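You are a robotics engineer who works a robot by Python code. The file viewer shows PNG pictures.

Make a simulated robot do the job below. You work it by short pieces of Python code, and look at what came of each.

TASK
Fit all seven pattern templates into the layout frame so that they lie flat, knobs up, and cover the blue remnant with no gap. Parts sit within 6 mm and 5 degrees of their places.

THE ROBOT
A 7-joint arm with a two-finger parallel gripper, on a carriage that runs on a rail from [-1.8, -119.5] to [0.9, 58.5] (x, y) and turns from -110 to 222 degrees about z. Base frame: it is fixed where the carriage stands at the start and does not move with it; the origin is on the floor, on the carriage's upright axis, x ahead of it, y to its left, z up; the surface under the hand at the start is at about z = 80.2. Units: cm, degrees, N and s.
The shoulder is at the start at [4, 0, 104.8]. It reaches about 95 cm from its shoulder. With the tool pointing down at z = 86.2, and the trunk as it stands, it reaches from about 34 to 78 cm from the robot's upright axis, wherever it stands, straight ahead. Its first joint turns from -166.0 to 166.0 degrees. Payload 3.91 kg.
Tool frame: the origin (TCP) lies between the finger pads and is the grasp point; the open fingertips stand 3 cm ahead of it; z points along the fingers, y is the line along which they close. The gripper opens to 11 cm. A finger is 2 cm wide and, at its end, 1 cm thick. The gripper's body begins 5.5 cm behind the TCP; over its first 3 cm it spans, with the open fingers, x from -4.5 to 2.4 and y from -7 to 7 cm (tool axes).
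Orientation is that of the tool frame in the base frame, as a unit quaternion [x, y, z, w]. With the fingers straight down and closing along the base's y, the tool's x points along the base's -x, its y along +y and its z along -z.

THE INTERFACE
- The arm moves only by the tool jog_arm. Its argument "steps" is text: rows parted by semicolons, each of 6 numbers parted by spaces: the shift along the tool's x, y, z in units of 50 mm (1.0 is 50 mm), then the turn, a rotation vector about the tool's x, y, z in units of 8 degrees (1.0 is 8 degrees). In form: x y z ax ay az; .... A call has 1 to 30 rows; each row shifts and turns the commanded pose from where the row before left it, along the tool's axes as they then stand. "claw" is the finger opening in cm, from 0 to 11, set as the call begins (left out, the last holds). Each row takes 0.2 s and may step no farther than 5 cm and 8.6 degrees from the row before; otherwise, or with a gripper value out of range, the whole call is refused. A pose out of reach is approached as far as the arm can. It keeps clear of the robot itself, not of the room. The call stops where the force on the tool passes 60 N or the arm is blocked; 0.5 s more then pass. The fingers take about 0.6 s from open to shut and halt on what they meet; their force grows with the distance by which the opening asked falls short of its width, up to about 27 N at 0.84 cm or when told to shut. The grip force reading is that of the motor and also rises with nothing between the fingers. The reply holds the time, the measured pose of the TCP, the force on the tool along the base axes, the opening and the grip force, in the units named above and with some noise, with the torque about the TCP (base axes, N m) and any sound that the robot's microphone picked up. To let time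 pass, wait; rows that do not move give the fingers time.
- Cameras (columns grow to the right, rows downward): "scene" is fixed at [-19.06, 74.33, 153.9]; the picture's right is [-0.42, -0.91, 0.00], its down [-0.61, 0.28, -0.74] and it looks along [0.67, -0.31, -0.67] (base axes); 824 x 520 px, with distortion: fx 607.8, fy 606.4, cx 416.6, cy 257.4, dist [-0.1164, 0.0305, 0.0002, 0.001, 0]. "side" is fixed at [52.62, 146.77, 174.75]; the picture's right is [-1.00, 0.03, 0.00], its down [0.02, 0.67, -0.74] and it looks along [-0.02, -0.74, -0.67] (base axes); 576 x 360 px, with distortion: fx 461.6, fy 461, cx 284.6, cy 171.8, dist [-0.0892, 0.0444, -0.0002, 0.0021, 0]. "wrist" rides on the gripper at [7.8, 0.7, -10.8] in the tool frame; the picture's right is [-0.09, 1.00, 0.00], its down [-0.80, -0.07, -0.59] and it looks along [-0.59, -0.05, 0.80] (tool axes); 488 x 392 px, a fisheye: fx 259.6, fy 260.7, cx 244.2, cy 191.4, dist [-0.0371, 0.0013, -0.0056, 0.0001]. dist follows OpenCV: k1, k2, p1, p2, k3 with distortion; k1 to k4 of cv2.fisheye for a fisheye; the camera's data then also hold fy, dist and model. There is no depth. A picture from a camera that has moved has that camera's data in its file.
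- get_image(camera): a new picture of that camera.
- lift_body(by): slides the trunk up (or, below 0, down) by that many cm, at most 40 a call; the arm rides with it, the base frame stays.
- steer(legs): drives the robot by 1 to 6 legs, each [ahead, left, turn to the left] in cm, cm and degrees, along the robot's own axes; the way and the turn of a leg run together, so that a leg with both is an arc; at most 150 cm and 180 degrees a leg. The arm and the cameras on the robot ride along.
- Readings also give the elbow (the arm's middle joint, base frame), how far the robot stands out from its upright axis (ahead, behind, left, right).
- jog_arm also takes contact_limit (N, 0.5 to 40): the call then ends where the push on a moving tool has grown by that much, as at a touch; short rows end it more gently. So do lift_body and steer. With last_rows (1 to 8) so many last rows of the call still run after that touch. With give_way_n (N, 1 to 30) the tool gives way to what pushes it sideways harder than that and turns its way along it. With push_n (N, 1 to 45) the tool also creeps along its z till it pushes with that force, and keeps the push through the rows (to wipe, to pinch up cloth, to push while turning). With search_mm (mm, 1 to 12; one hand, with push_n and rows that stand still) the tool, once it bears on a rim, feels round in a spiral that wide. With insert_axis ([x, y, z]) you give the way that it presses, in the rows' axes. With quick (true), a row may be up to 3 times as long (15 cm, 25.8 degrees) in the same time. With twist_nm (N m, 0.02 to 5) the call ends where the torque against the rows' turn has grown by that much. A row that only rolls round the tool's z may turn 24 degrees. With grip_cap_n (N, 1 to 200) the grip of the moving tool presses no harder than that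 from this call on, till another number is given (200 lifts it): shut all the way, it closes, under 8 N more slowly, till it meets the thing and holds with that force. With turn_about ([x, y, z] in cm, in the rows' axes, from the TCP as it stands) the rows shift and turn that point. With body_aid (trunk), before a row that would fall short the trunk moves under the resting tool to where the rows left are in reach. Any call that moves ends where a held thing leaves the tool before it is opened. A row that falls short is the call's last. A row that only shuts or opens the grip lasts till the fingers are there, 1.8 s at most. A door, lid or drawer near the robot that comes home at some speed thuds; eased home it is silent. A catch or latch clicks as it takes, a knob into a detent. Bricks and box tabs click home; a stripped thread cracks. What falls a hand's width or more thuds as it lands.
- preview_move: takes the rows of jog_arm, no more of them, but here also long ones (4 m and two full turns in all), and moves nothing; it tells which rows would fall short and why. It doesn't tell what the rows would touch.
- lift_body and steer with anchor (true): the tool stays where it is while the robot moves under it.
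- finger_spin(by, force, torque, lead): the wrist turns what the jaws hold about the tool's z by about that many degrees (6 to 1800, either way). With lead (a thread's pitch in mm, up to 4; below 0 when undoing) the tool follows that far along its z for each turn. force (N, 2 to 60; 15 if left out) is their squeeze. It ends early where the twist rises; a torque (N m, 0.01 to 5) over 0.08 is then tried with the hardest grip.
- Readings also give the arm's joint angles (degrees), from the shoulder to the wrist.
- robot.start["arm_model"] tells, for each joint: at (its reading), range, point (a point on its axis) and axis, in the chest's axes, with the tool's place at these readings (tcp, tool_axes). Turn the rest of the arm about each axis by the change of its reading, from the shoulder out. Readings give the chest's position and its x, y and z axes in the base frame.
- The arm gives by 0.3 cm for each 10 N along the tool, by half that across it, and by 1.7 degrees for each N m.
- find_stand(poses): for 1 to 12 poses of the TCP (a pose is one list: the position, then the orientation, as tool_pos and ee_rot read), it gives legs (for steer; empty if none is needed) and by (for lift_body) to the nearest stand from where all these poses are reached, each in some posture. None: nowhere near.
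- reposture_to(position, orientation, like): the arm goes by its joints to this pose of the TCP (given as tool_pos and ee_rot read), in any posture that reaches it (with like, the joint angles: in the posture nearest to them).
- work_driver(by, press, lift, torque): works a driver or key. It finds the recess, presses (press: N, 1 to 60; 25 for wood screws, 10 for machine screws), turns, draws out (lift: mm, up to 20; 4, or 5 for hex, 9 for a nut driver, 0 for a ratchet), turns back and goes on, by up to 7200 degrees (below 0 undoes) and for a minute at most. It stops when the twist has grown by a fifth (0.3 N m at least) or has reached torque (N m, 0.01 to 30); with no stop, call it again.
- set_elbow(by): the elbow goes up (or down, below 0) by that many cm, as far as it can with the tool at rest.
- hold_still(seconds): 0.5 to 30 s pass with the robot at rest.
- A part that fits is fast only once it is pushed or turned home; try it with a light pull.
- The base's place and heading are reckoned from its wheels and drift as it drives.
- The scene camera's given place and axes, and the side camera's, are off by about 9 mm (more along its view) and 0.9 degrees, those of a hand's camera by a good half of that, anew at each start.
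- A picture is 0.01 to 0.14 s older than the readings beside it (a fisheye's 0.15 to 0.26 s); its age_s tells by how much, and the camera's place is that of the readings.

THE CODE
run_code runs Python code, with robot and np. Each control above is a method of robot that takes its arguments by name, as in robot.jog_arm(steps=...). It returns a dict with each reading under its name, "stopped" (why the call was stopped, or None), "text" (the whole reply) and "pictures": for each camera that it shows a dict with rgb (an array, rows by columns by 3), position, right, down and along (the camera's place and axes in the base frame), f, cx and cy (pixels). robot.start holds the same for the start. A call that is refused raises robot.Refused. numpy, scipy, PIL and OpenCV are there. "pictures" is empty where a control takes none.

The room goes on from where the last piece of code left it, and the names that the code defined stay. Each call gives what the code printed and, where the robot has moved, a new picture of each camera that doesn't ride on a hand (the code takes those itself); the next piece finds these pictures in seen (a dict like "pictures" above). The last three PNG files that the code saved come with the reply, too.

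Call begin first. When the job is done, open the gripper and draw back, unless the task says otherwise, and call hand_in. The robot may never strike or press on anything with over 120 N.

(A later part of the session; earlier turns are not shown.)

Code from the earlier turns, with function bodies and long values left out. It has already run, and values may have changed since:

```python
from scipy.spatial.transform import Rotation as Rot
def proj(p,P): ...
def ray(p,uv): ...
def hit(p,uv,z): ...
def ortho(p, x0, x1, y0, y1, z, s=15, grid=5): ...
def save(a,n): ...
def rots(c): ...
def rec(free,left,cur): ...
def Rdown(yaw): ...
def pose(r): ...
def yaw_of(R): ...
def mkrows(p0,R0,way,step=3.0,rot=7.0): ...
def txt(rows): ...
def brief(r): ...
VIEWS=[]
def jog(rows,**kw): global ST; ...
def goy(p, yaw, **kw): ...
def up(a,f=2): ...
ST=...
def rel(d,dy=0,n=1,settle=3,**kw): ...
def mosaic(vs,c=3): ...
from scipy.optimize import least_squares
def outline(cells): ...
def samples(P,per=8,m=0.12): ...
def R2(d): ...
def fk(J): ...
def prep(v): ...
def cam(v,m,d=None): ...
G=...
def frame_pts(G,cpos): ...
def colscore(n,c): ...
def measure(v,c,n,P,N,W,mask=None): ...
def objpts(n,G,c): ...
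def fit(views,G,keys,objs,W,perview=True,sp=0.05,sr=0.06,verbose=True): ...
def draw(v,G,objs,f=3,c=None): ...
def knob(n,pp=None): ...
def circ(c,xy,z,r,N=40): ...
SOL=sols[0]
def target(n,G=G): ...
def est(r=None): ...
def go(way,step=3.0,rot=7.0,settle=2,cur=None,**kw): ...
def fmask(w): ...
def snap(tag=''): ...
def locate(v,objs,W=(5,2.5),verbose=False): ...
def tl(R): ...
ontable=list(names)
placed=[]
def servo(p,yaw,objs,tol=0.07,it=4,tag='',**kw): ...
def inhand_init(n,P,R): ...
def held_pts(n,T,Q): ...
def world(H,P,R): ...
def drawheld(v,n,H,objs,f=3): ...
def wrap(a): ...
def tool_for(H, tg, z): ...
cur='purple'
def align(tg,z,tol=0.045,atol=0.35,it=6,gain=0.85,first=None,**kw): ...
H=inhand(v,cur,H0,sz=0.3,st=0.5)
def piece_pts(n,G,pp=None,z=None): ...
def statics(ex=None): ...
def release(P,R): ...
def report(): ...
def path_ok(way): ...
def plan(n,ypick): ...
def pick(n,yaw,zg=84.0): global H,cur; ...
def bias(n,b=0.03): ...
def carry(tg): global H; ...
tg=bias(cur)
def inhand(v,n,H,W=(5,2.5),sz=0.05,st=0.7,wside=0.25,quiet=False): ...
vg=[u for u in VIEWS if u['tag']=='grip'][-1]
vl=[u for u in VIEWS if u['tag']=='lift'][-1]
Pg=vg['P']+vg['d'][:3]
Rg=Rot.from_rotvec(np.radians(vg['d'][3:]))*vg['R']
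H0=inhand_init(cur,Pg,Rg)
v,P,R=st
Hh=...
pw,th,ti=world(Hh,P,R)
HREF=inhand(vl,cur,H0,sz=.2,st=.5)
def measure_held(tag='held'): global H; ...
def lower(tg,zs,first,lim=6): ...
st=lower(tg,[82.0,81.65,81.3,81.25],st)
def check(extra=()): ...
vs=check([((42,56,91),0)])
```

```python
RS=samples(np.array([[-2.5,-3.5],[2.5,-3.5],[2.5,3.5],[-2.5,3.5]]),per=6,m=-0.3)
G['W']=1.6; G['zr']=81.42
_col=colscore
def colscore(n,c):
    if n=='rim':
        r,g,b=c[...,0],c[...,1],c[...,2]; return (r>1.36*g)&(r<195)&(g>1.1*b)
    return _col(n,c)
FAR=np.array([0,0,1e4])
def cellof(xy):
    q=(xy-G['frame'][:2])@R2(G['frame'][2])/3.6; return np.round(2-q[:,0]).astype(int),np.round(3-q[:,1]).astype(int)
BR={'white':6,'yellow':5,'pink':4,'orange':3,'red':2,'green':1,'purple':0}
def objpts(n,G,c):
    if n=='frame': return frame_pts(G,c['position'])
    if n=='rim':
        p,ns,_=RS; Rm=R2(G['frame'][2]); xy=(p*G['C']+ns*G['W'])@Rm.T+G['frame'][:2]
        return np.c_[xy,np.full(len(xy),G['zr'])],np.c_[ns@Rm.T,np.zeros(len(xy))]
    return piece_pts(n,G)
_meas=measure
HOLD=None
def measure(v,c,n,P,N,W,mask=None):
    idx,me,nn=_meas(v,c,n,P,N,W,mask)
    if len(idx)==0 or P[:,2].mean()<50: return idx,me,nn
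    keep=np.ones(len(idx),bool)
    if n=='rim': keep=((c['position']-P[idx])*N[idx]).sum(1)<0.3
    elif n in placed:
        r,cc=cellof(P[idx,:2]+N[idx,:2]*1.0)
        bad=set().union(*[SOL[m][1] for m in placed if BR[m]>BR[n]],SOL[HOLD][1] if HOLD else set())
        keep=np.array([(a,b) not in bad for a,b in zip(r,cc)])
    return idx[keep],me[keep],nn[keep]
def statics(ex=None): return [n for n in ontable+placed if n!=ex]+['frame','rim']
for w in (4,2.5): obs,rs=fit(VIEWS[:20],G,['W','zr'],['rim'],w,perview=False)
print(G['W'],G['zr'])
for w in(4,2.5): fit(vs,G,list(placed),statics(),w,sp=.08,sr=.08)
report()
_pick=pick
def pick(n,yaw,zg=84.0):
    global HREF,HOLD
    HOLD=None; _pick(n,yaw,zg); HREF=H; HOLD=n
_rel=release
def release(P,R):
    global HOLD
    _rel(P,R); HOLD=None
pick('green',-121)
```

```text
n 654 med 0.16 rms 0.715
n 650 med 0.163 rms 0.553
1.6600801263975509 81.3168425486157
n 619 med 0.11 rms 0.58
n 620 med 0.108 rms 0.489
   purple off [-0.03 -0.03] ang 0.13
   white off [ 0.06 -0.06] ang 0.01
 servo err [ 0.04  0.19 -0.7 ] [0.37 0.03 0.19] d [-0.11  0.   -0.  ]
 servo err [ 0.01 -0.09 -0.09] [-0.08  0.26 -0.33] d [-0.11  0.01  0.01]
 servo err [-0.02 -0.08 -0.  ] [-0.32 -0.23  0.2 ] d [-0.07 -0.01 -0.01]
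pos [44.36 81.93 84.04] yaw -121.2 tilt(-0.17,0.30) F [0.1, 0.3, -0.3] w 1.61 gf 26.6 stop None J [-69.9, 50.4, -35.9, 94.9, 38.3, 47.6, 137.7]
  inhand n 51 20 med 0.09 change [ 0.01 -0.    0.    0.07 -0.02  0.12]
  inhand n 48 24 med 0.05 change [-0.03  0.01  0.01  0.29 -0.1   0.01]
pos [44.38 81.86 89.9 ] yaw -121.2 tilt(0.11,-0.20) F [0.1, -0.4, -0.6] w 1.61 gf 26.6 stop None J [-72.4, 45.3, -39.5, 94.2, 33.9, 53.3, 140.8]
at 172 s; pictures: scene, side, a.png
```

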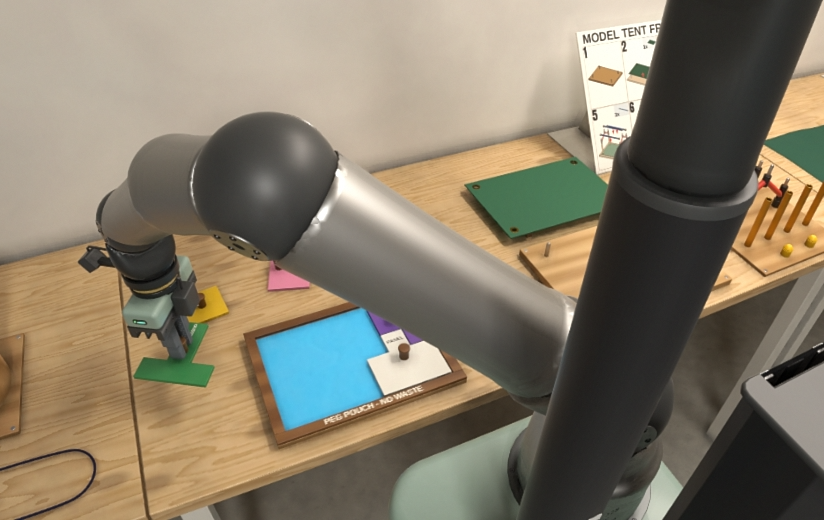

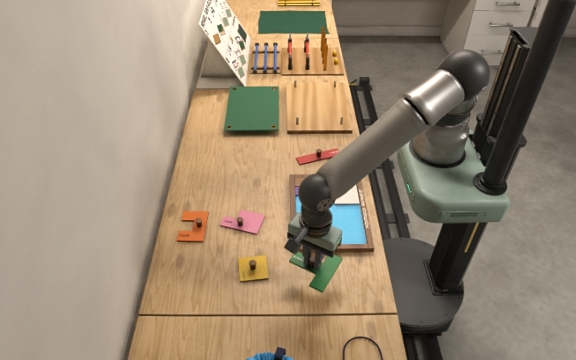

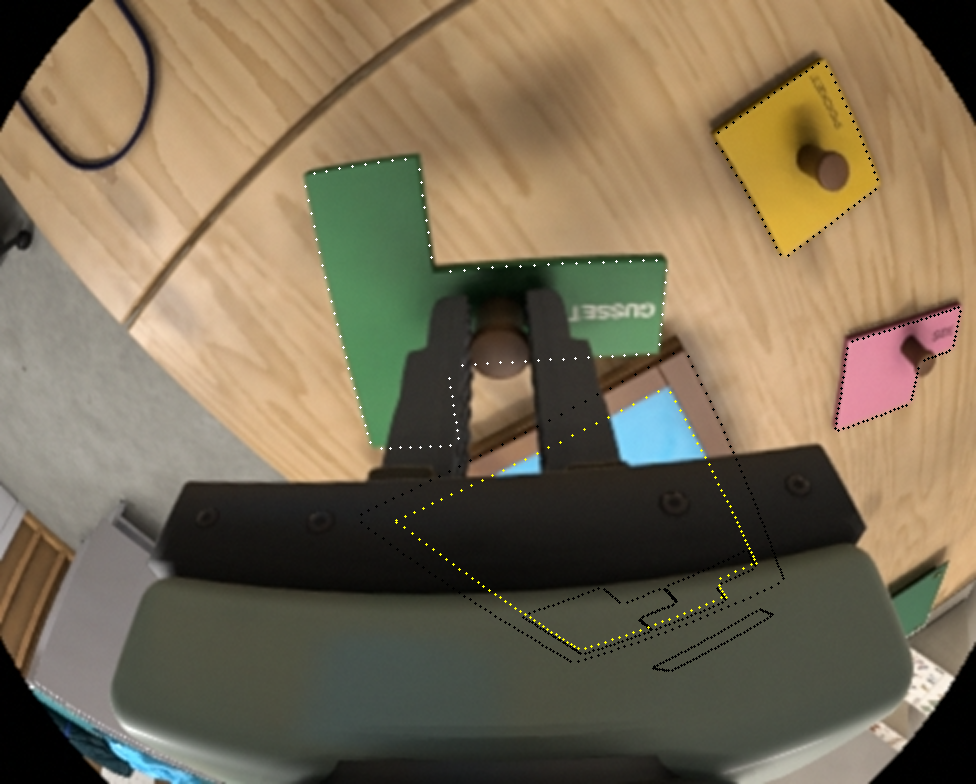

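```python
def align(tg,z,tol=0.06,atol=0.4,it=5,gain=0.6,first=None,**kw):
    for i in range(it+1):
        v,P,R=measure_held() if (first is None or i>0) else first
        pw,th,ti=world(H,P,R); e=np.r_[tg[:2],z]-pw; et=wrap(tg[2]-th)
        print(' align err',e.round(2),'ang %.2f'%et,'tilt',ti.round(1),'F',ST['mean force'],'dH',(H[0]-HREF[0]).round(2))
        if (np.abs(e[:2]).max()<tol and abs(et)<atol and abs(e[2])<.2) or i==it: break
        p,yaw=tool_for(H,tg,z)
        g=gain if np.linalg.norm(p-P)<0.2 else 1
        go([(P+(p-P)*g,R*Rot.from_rotvec((R.inv()*Rdown(yaw)).as_rotvec()*g))],cur=(P,R),step=0.6,**kw)
        if ST['stopped']: break
    return v,P,R
tg=target(cur)+[0.04,-0.02,0]; st=carry(tg)
```

```text
tool goal [41.52 58.85 86.46] -0.5
pos [41.58 58.86 86.37] yaw -0.6 tilt(-0.23,0.12) F [-0.2, 0.7, 0.2] w 1.61 gf 26.6 stop None J [-34.7, 27.1, -12.2, 126.1, 12.4, 27.9, 12.8]
 align err [ 0.1  -0.1  -0.77] ang 0.22 tilt [-0.1 -0.3] F [0.27, 0.13, -0.57] dH [ 0.07  0.01 -0.04]
 align err [-0.09 -0.07  0.01] ang -0.44 tilt [-0.3  0.4] F [0.2, 0.25, -0.16] dH [ 0.06  0.01 -0.05]
 align err [-0.14 -0.06  0.02] ang -0.53 tilt [-0.5 -0.1] F [0.15, -0.08, -0.11] dH [ 0.    0.01 -0.05]
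 align err [-0.04  0.03  0.03] ang 0.16 tilt [0.1 0.2] F [-0.09, 0.25, -0.19] dH [ 0.06  0.01 -0.05]
at 184 s; pictures: scene, side, a.png
```

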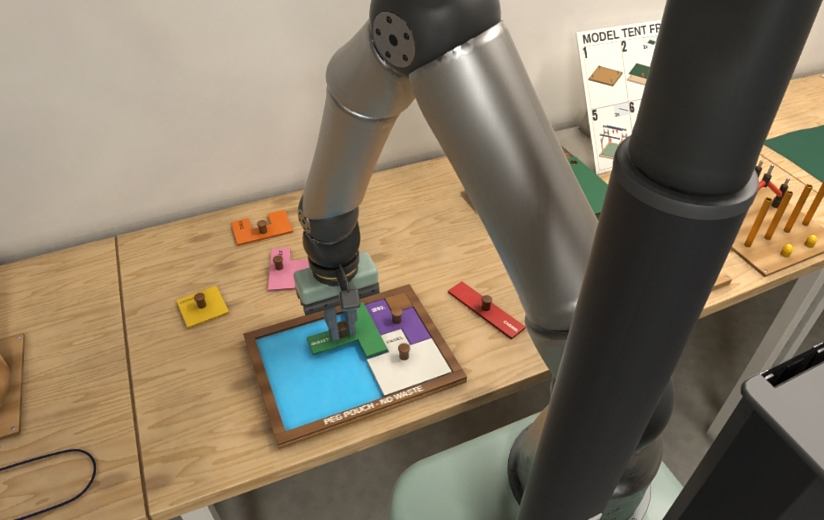

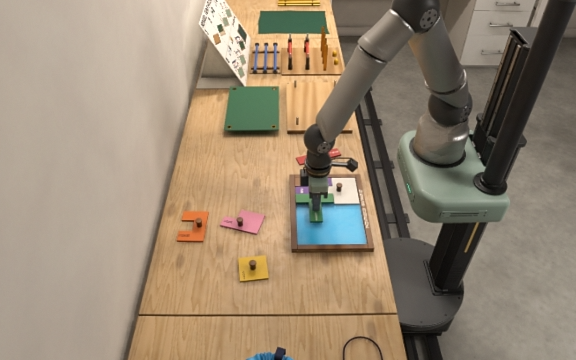

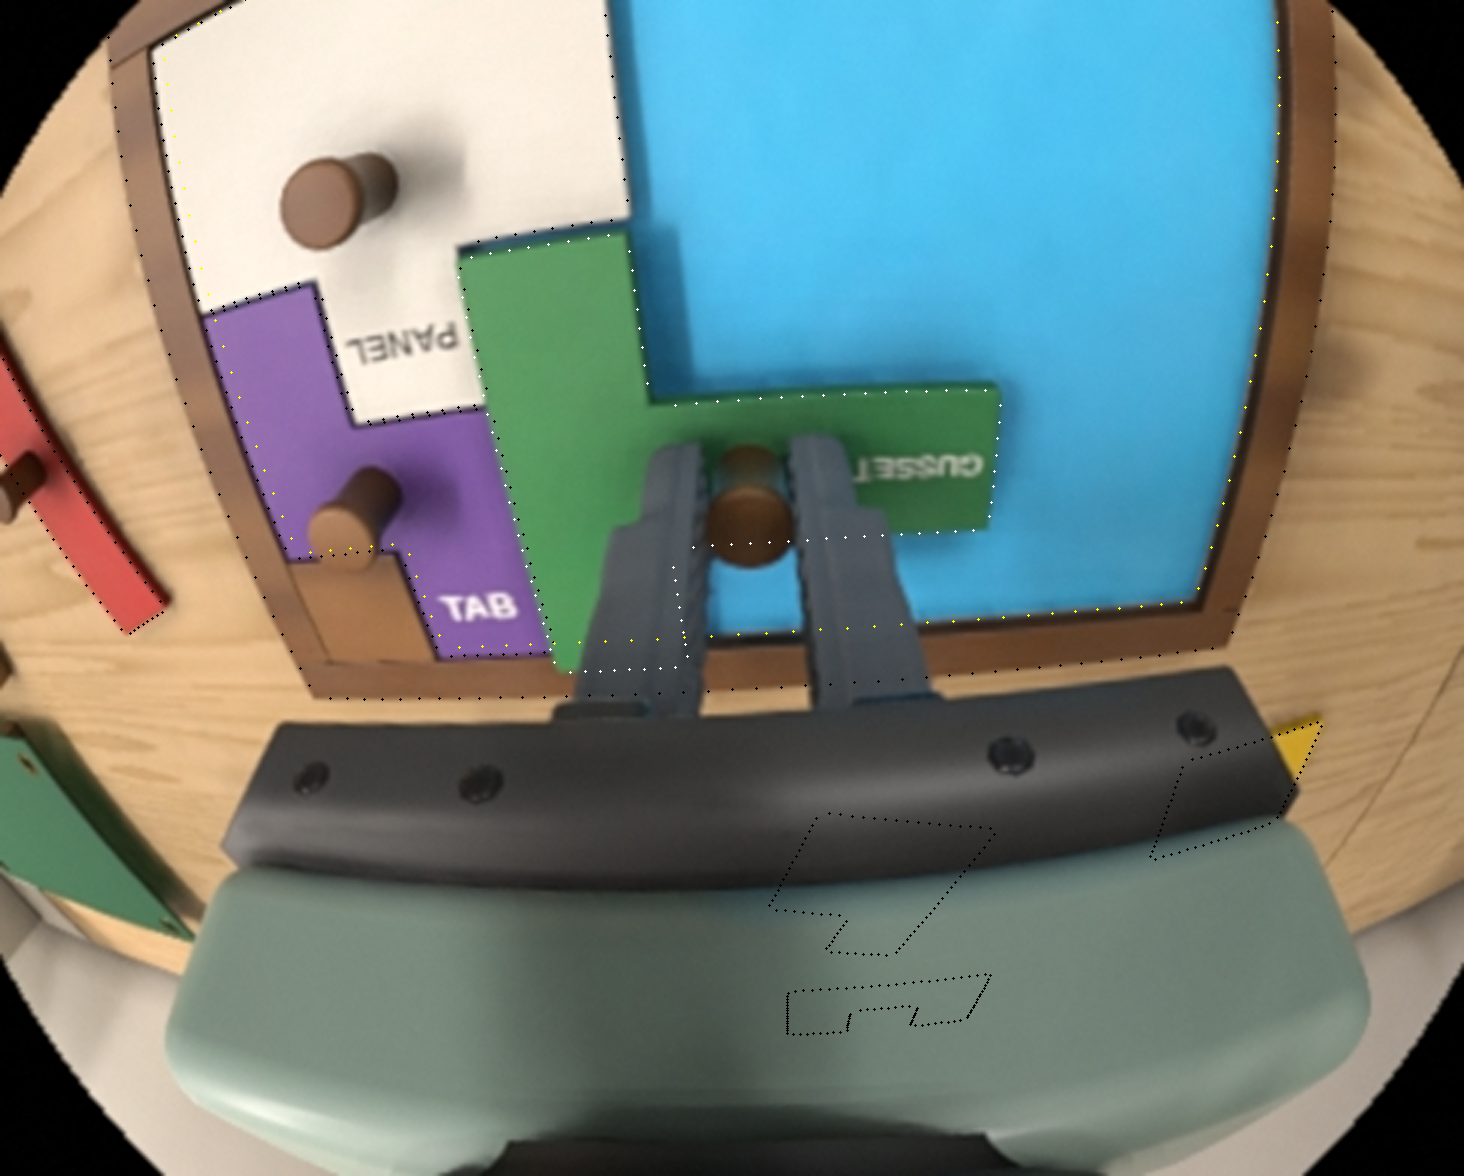

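```python
def measure_held(tag='held'):
    global H
    v=snap(tag); P,R=locate(v,statics(),W=(4,2.5)); Hn=inhand(v,cur,HREF,sz=0.08,st=0.7,wside=0.12,quiet=True)
    dp=Hn[0]-HREF[0]; da=np.degrees((Hn[1]*HREF[1].inv()).as_rotvec())
    if np.abs(dp).max()<.11 and np.abs(da).max()<.6: H=HREF
    else: H=Hn; print('   shifted in hand',dp.round(2),da.round(1))
    return v,P,R
st=measure_held(); st=align(tg,82.05,first=st,contact_limit=5)
st=lower(tg,[81.65,81.3,81.25],st)
```

```text
align err [-0.09  0.04 -0.02] ang 0.02 tilt [0.  0.2] F [0.21, 0.17, -0.53] dH [0. 0. 0.]
 align err [-0.01 -0.01 -0.01] ang -0.02 tilt [-0.2 -0.2] F [-0.06, -0.82, -0.37] dH [0. 0. 0.]
 z aim 81.65 piece z 81.72 err [-0.06  0.12] ang -0.01 tilt [-0.6  0. ] F [-0.12, 0.02, -0.44] M [0.0, 0.03, 0.0] Hz 3.46
 z aim 81.3 piece z 81.42 err [-0.03 -0.01] ang 0.02 tilt [0.1 0.2] F [0.56, -0.15, 2.22] M [-0.01, -0.01, 0.05] Hz 3.46
at 189 s; pictures: scene, side, a.png
```

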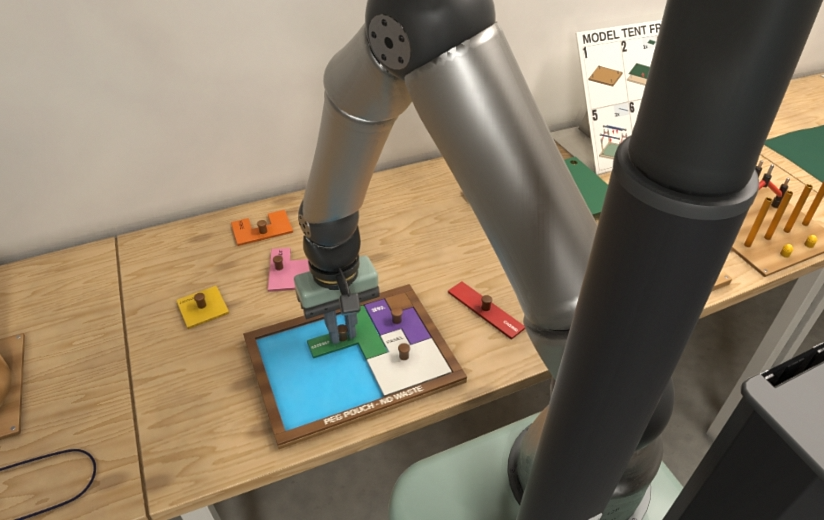

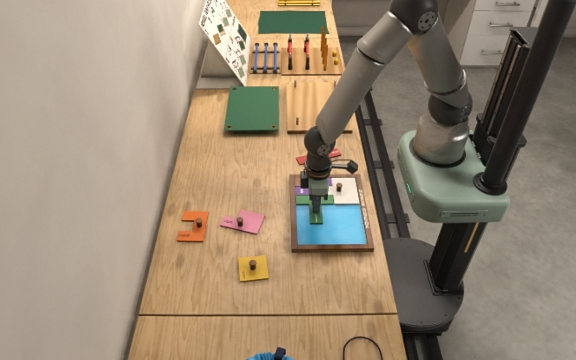

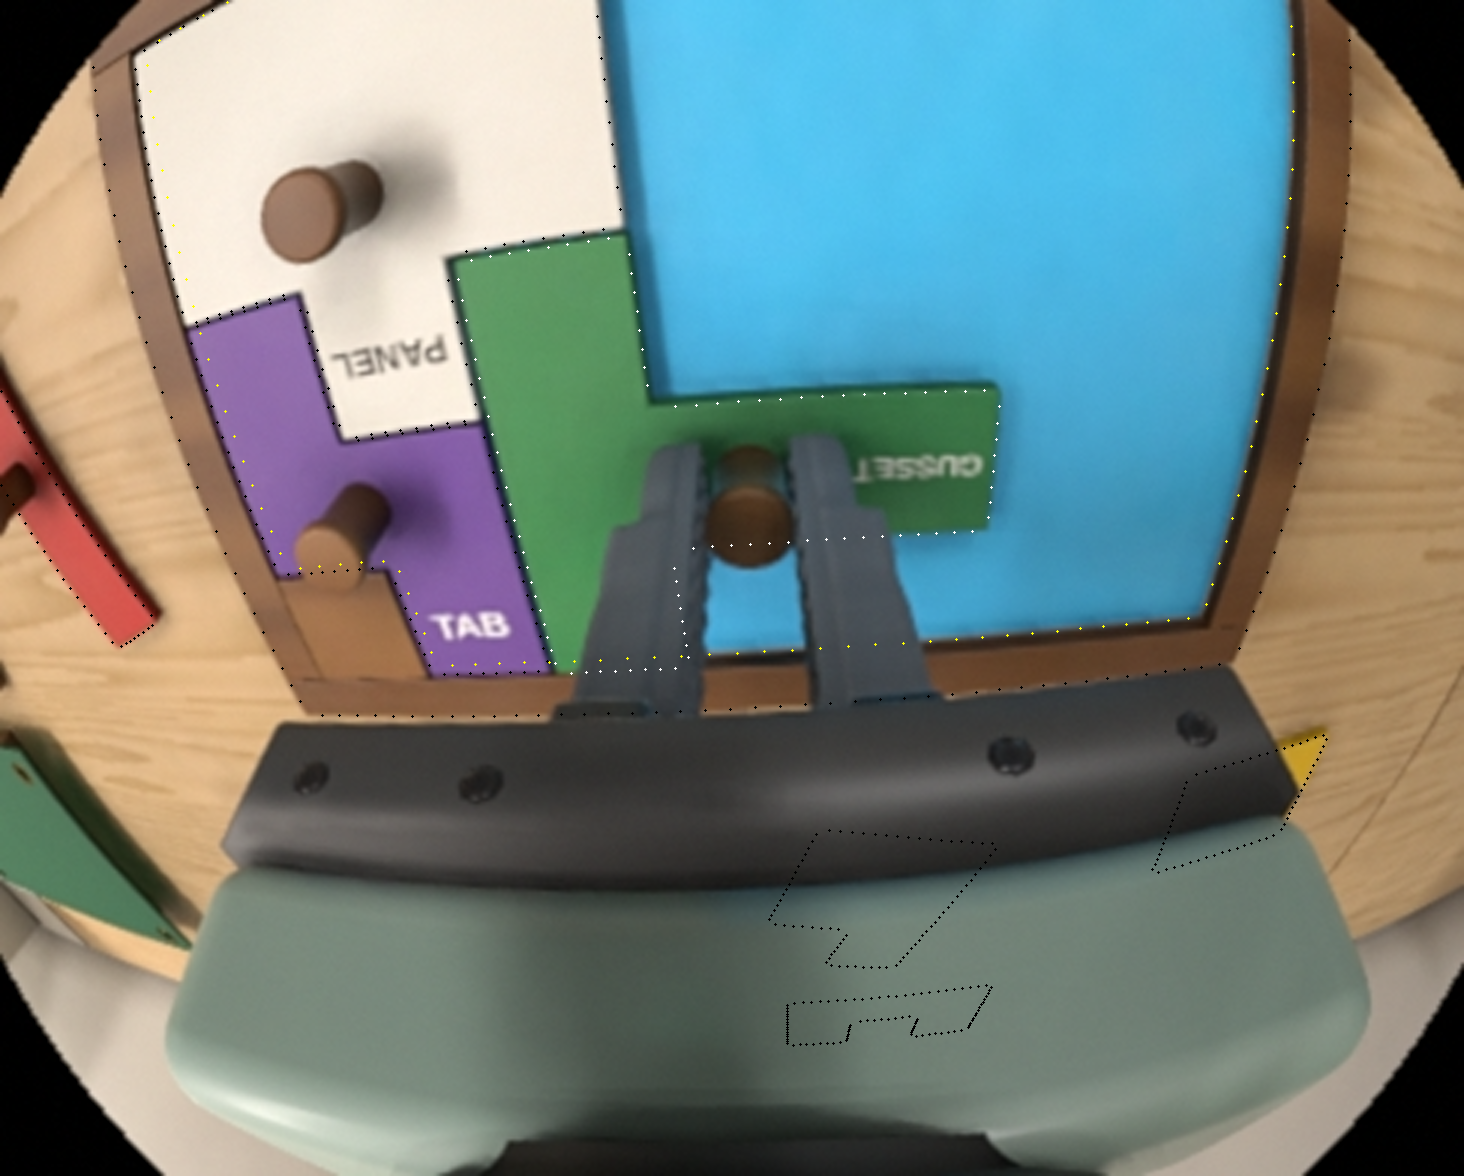

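```python
release(*st[1:])
vs=check([((42,54,91),70)])
save(ortho(cam(vs[-1],G['m']),26,51,43,75,81.42,s=36,grid=0),'b.png')
pick('red',-72)
```

```text
pos [41.71 58.93 89.04] yaw -0.6 tilt(-0.34,-0.23) F [0.5, -0.6, 0.6] w 3.61 gf 0.0 stop None J [-36.3, 23.6, -13.8, 125.5, 10.1, 32.2, 14.9]
n 556 med 0.104 rms 0.309
n 556 med 0.101 rms 0.29
   purple off [ 0.   -0.02] ang 0.01
   white off [ 0.09 -0.05] ang 0.02
   green off [ 0.04 -0.02] ang -0.02
 servo err [-0.15  0.07 -0.67] [ 0.12 -0.16  0.32] d [-0.04 -0.01 -0.04]
 servo err [-0.11  0.04 -0.04] [-0.02  0.26 -0.12] d [-0.09  0.03 -0.07]
 servo err [0.11 0.05 0.06] [-0.01  0.28 -0.13] d [-0.    0.06 -0.04]
 servo err [ 0.03 -0.03 -0.09] [ 0.02 -0.39  0.29] d [-0.04  0.02 -0.04]
 servo err [ 0.06 -0.04  0.06] [ 0.23  0.13 -0.22] d [-0.02  0.04 -0.02]
pos [38.84 35.07 83.83] yaw -71.8 tilt(0.19,-0.13) F [-0.5, -0.3, -0.9] w 1.62 gf 27.1 stop None J [-9.4, 27.7, -23.6, 135.7, 30.5, 21.1, 30.6]
  inhand n 52 27 med 0.1 change [ 0.01  0.   -0.01  0.08  0.02 -0.05]
  inhand n 43 27 med 0.07 change [-0.    0.01  0.01  0.1   0.21  0.05]
pos [38.82 35.16 90.1 ] yaw -71.8 tilt(-0.39,-0.14) F [0.3, 0.4, -1.6] w 1.62 gf 26.9 stop None J [-18.2, 19.1, -33.4, 134.5, 20.0, 31.2, 40.2]
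at 216 s; pictures: scene, side, b.png, a.png
```

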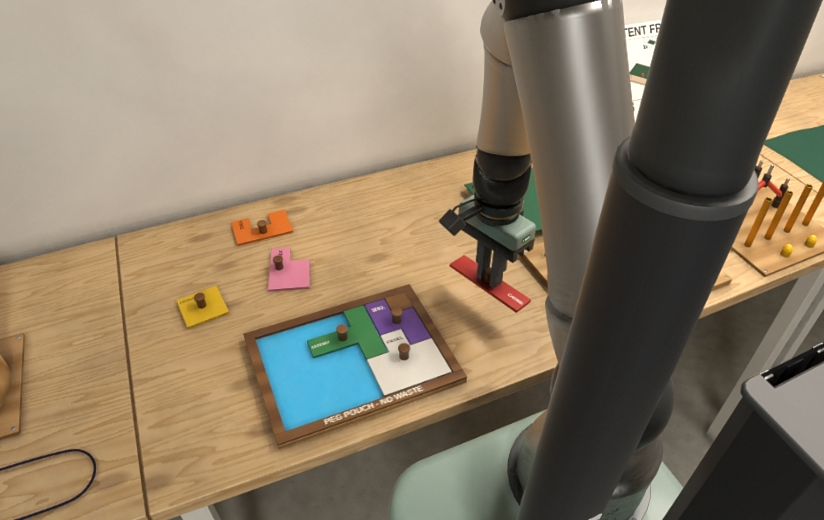

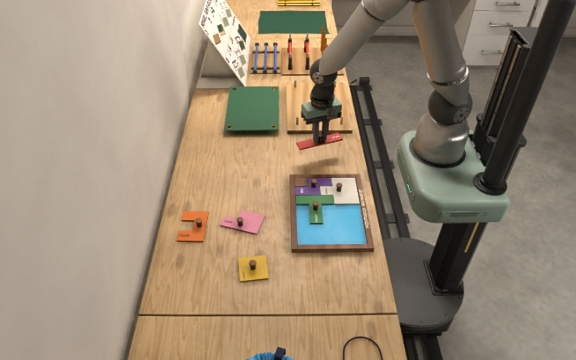

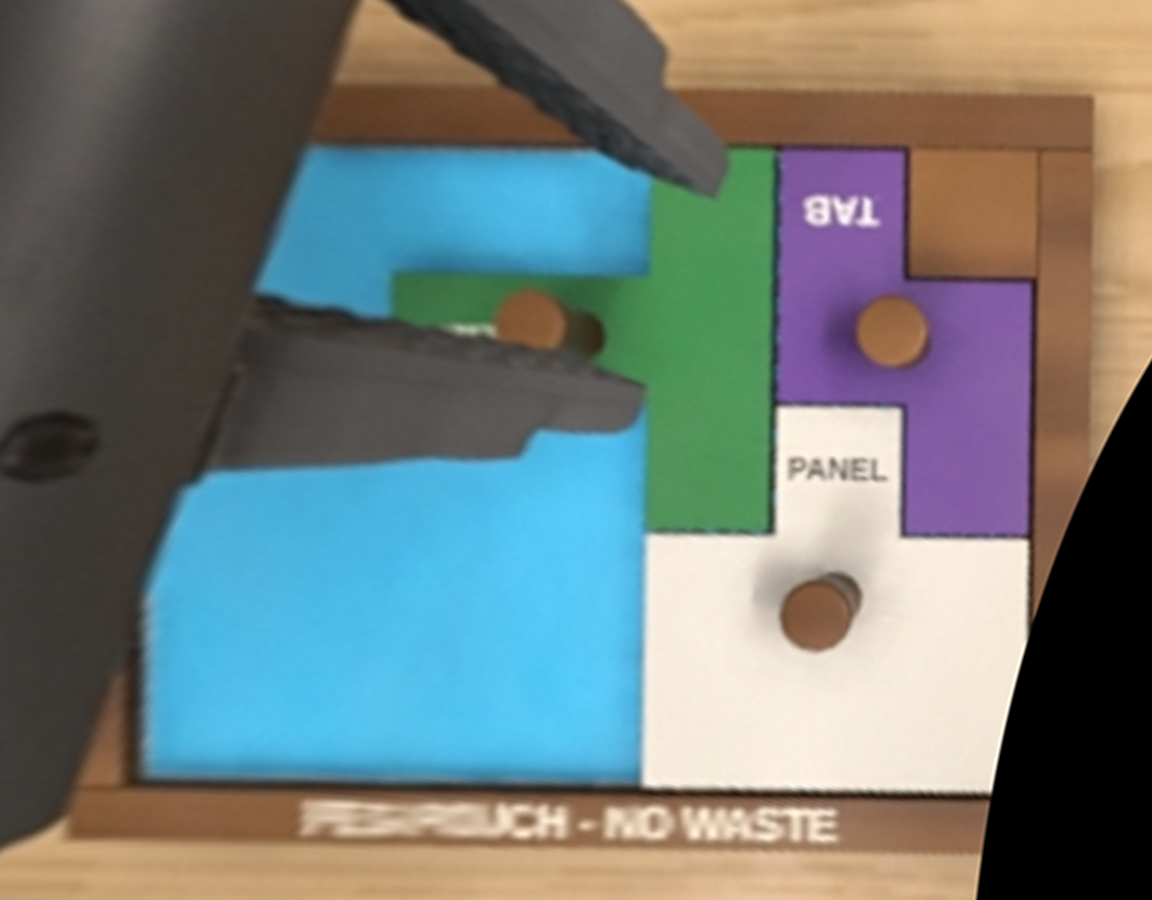

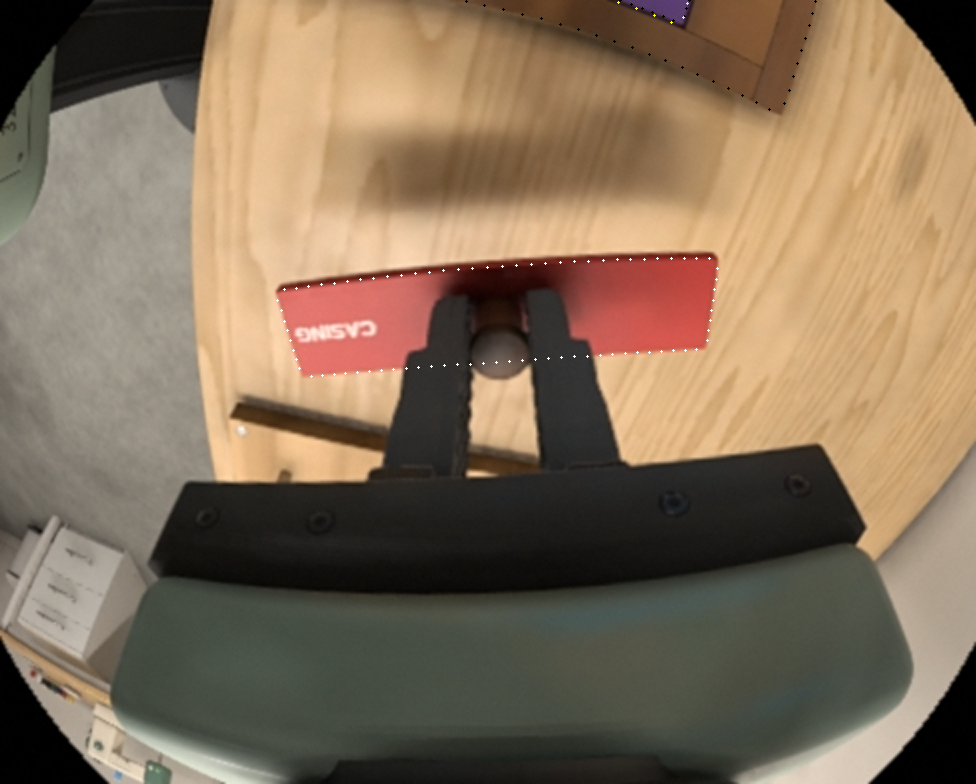

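```python
def carry(tg):
    global H
    p,yaw=tool_for(H,tg,83.0); print('tool goal',p.round(2),round(yaw,1))
    goy((p[0],p[1],90),yaw,rot=6)
    if ST['stopped']: return None
    v,P,R=measure_held(); p,yaw=tool_for(H,tg,82.8)
    go([(p,Rdown(yaw))],cur=(P,R),step=1,contact_limit=6); print(brief(ST))
    if ST['stopped']: return None
    v,P,R=align(tg,82.08,contact_limit=5)
    save(drawheld(v,cur,H,statics()),'a.png'); return v,P,R
tg=target(cur)+[0.02,0.0,0]; st=carry(tg)
```

```text
tool goal [45.26 64.23 86.39] -0.7
pos [45.07 64.25 86.35] yaw -0.5 tilt(0.23,-0.00) F [-0.7, -0.3, -0.2] w 1.62 gf 26.8 stop None J [-37.3, 32.2, -10.5, 115.7, 10.0, 32.9, 19.8]
 align err [ 0.13 -0.04 -0.81] ang -0.33 tilt [0.3 0.4] F [0.18, 0.2, 0.06] dH [0. 0. 0.]
 align err [ 0.1  -0.05  0.18] ang 0.16 tilt [0.3 0.4] F [-0.06, -0.03, -0.42] dH [0. 0. 0.]
 align err [-0.01  0.1   0.02] ang 0.16 tilt [0.8 0.1] F [-0.36, 0.08, -0.28] dH [0. 0. 0.]
 align err [-0.02  0.09 -0.01] ang -0.33 tilt [0.3 0.4] F [-0.24, 0.17, -0.06] dH [0. 0. 0.]
 align err [ 0.04  0.05 -0.01] ang -0.00 tilt [0.6 0.2] F [0.2, 0.21, 0.0] dH [0. 0. 0.]
at 228 s; pictures: scene, side, a.png
```

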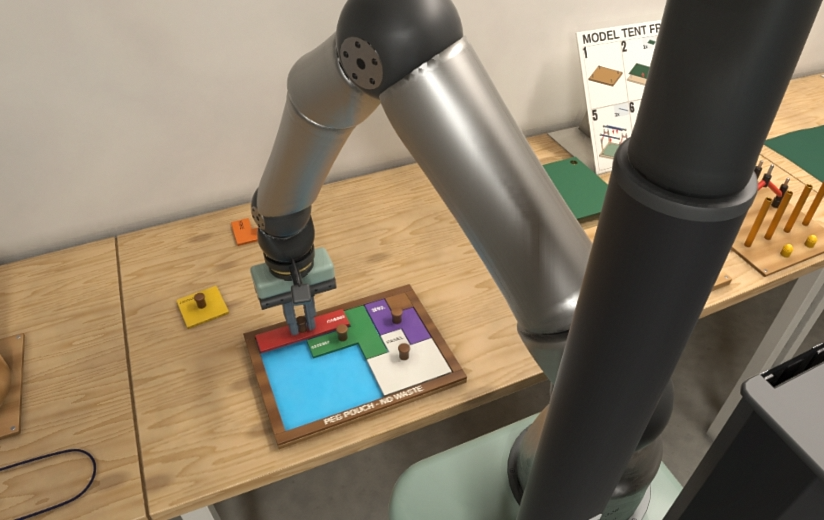

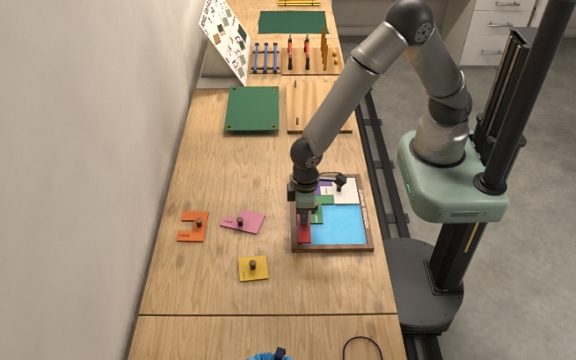

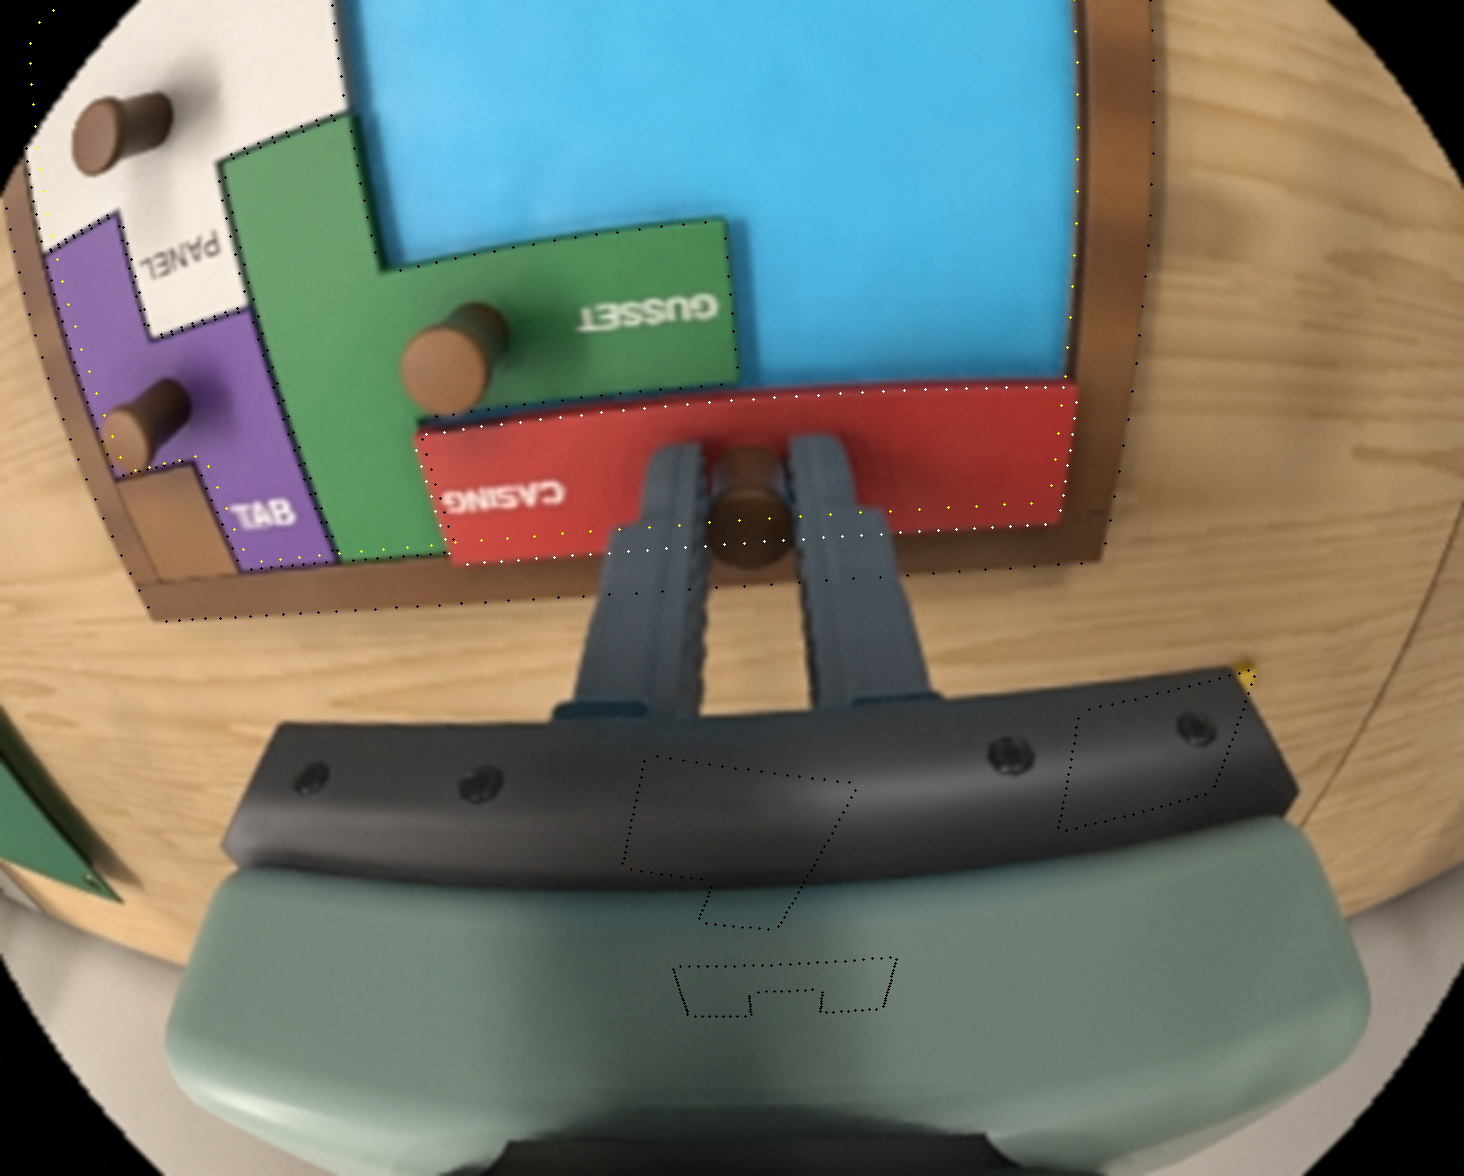

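```python
st=lower(tg,[81.65,81.3,81.25],st)
```

```text
z aim 81.65 piece z 81.72 err [-0.05 -0.03] ang -0.03 tilt [0.6 0.2] F [0.33, 0.07, -0.23] M [-0.01, -0.01, 0.02] Hz 3.39
 z aim 81.3 piece z 81.47 err [-0.05 -0.02] ang -0.07 tilt [0.5 0.1] F [0.45, 1.52, 4.42] M [0.06, -0.01, -0.03] Hz 3.39
at 231 s; pictures: scene, side, a.png
```

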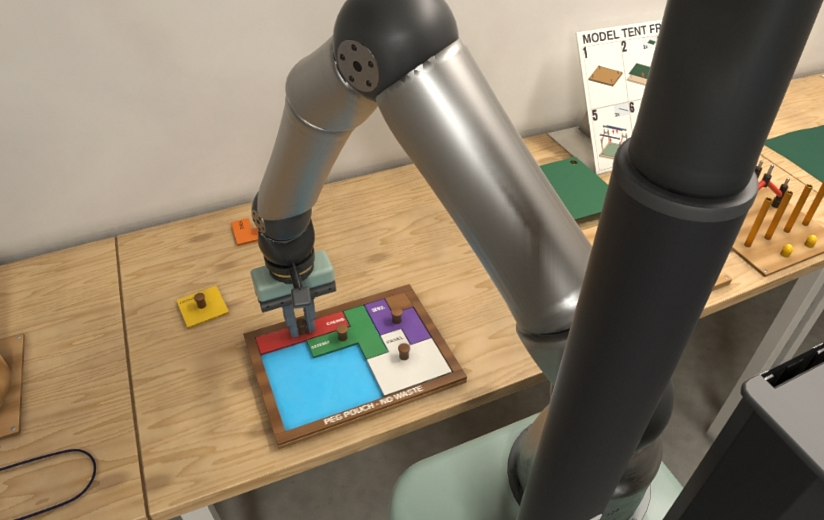

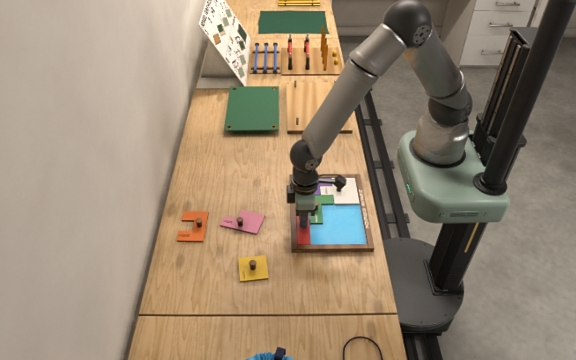

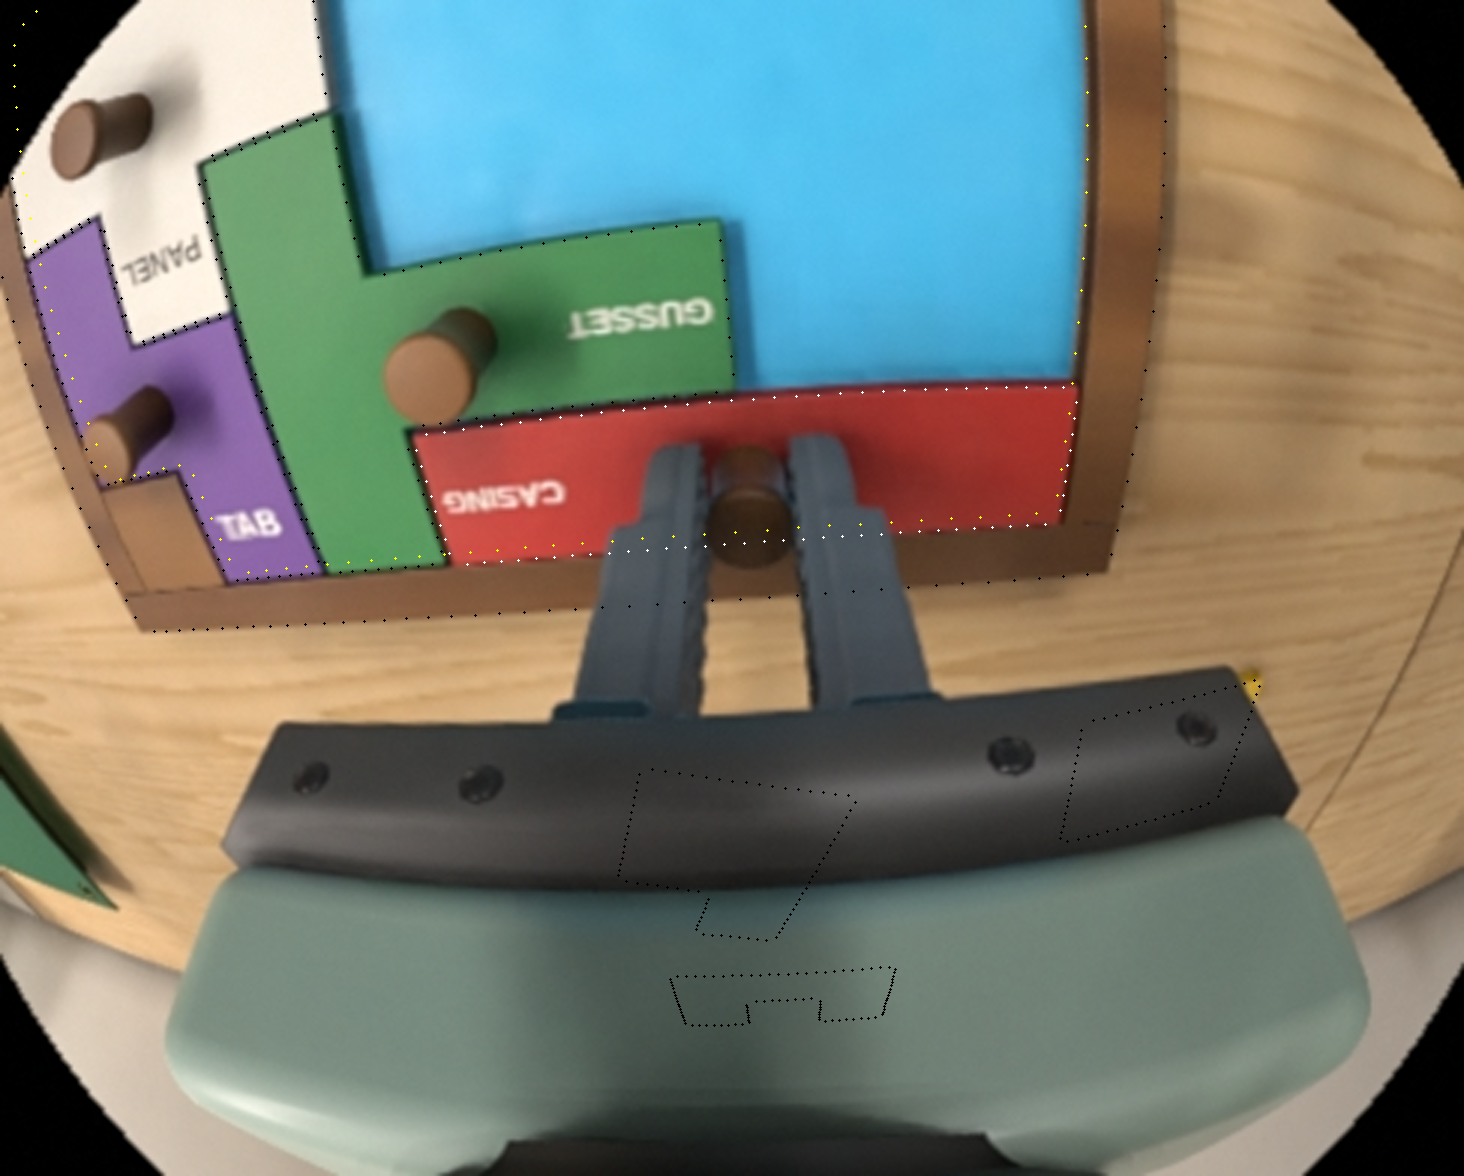

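```python
release(*st[1:])
vs=check()
goy((60,63,91),-92)
pick('orange',-92)
```

```text
pos [45.38 64.06 88.66] yaw -0.7 tilt(0.46,-0.00) F [-0.2, -0.5, -0.1] w 3.63 gf 0.0 stop None J [-37.6, 29.3, -11.2, 115.3, 9.0, 35.8, 20.6]
n 272 med 0.127 rms 0.469
n 271 med 0.123 rms 0.483
   purple off [-0.01  0.03] ang -0.07
   white off [ 0.09 -0.01] ang -0.01
   green off [-0.02  0.01] ang 0.13
   red off [ 0.06 -0.02] ang 0.34
 servo err [ 0.14 -0.02 -0.75] [0.01 0.23 0.13] d [-0.07  0.01 -0.03]
 servo err [-0.1  -0.   -0.07] [ 0.11 -0.29  0.13] d [-0.05 -0.05 -0.01]
 servo err [-0.1   0.   -0.06] [ 0.12 -0.29  0.13] d [-0.05 -0.05 -0.02]
 servo err [ 0.08 -0.04  0.05] [-0.08  0.38 -0.39] d [-0.08 -0.05 -0.03]
 servo err [ 0.07  0.02 -0.02] [-0.33 -0.08  0.14] d [-0.06 -0.07 -0.03]
pos [73.22 63.72 84.02] yaw -92.1 tilt(0.01,0.32) F [0.1, -0.4, 0.3] w 1.63 gf 26.9 stop None J [-27.4, 72.0, -29.6, 42.6, 30.2, 70.6, 98.1]
  inhand n 52 34 med 0.19 change [ 0.01 -0.02 -0.02  0.13 -0.09  0.17]
  inhand n 47 34 med 0.16 change [ 0.03  0.03 -0.06  0.36  0.07 -0.01]
pos [73.38 63.57 89.49] yaw -92.1 tilt(-0.17,-0.16) F [-1.0, -0.4, -1.0] w 1.63 gf 27.4 stop None J [-27.2, 68.4, -30.2, 40.6, 28.7, 76.1, 99.0]
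at 255 s; pictures: scene, side, a.png
```

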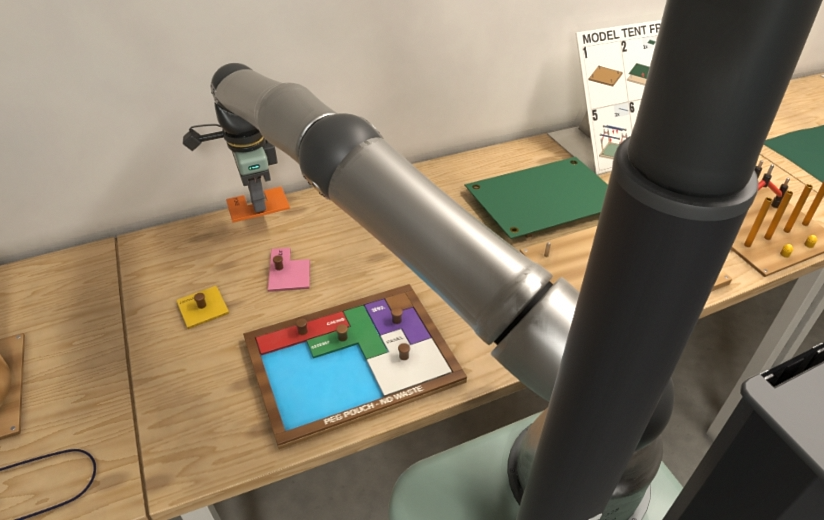

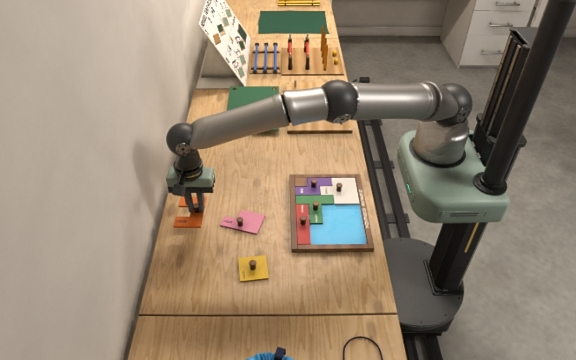

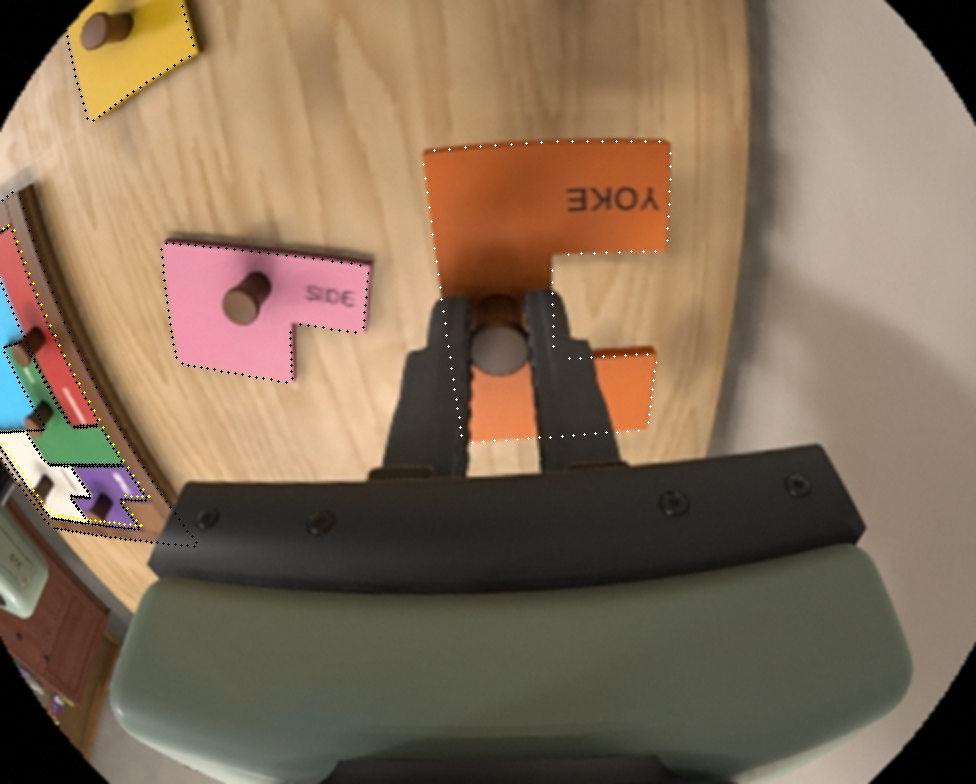

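```python
cv_=[u for u in VIEWS if u['tag']=='chk'][-3:]
for w in(4,2.5): fit(cv_,G,list(placed),statics(),w,sp=.08,sr=.08)
report()
goy((62,62,90),-92)
tg=target(cur)+[0.0,-0.02,0]; st=carry(tg)
```

```text
n 633 med 0.101 rms 0.31
n 634 med 0.104 rms 0.311
   purple off [ 0. -0.] ang 0.00
   white off [ 0.09 -0.03] ang 0.02
   green off [ 0. -0.] ang 0.08
   red off [ 0.06 -0.03] ang 0.34
tool goal [34.42 58.98 86.47] -0.6
pos [34.33 59.02 86.16] yaw -0.9 tilt(0.11,-0.12) F [0.2, 0.1, 0.0] w 1.63 gf 27.3 stop None J [-40.7, 21.4, -12.4, 137.7, 11.8, 21.7, 18.3]
 align err [ 0.09 -0.01 -0.62] ang 0.29 tilt [-0.5  0.5] F [0.1, -0.15, -0.24] dH [0. 0. 0.]
 align err [ 0.03 -0.1   0.02] ang -0.21 tilt [-0.1  0.3] F [0.12, -0.37, -0.24] dH [0. 0. 0.]
 align err [ 0.02 -0.09  0.02] ang -0.19 tilt [-0.1  0.3] F [-0.25, -0.24, -0.77] dH [0. 0. 0.]
 align err [ 0.07 -0.01  0.03] ang -0.21 tilt [-0.6  0.6] F [-0.28, 0.19, -0.5] dH [0. 0. 0.]
 align err [ 0.02 -0.09 -0.06] ang -0.18 tilt [-0.5  0.6] F [-0.1, -0.17, -0.43] dH [0. 0. 0.]
 align err [ 0.06 -0.01 -0.05] ang 0.27 tilt [-0.5  0.6] F [-0.14, -0.05, -0.51] dH [0. 0. 0.]
at 269 s; pictures: scene, side, a.png
```

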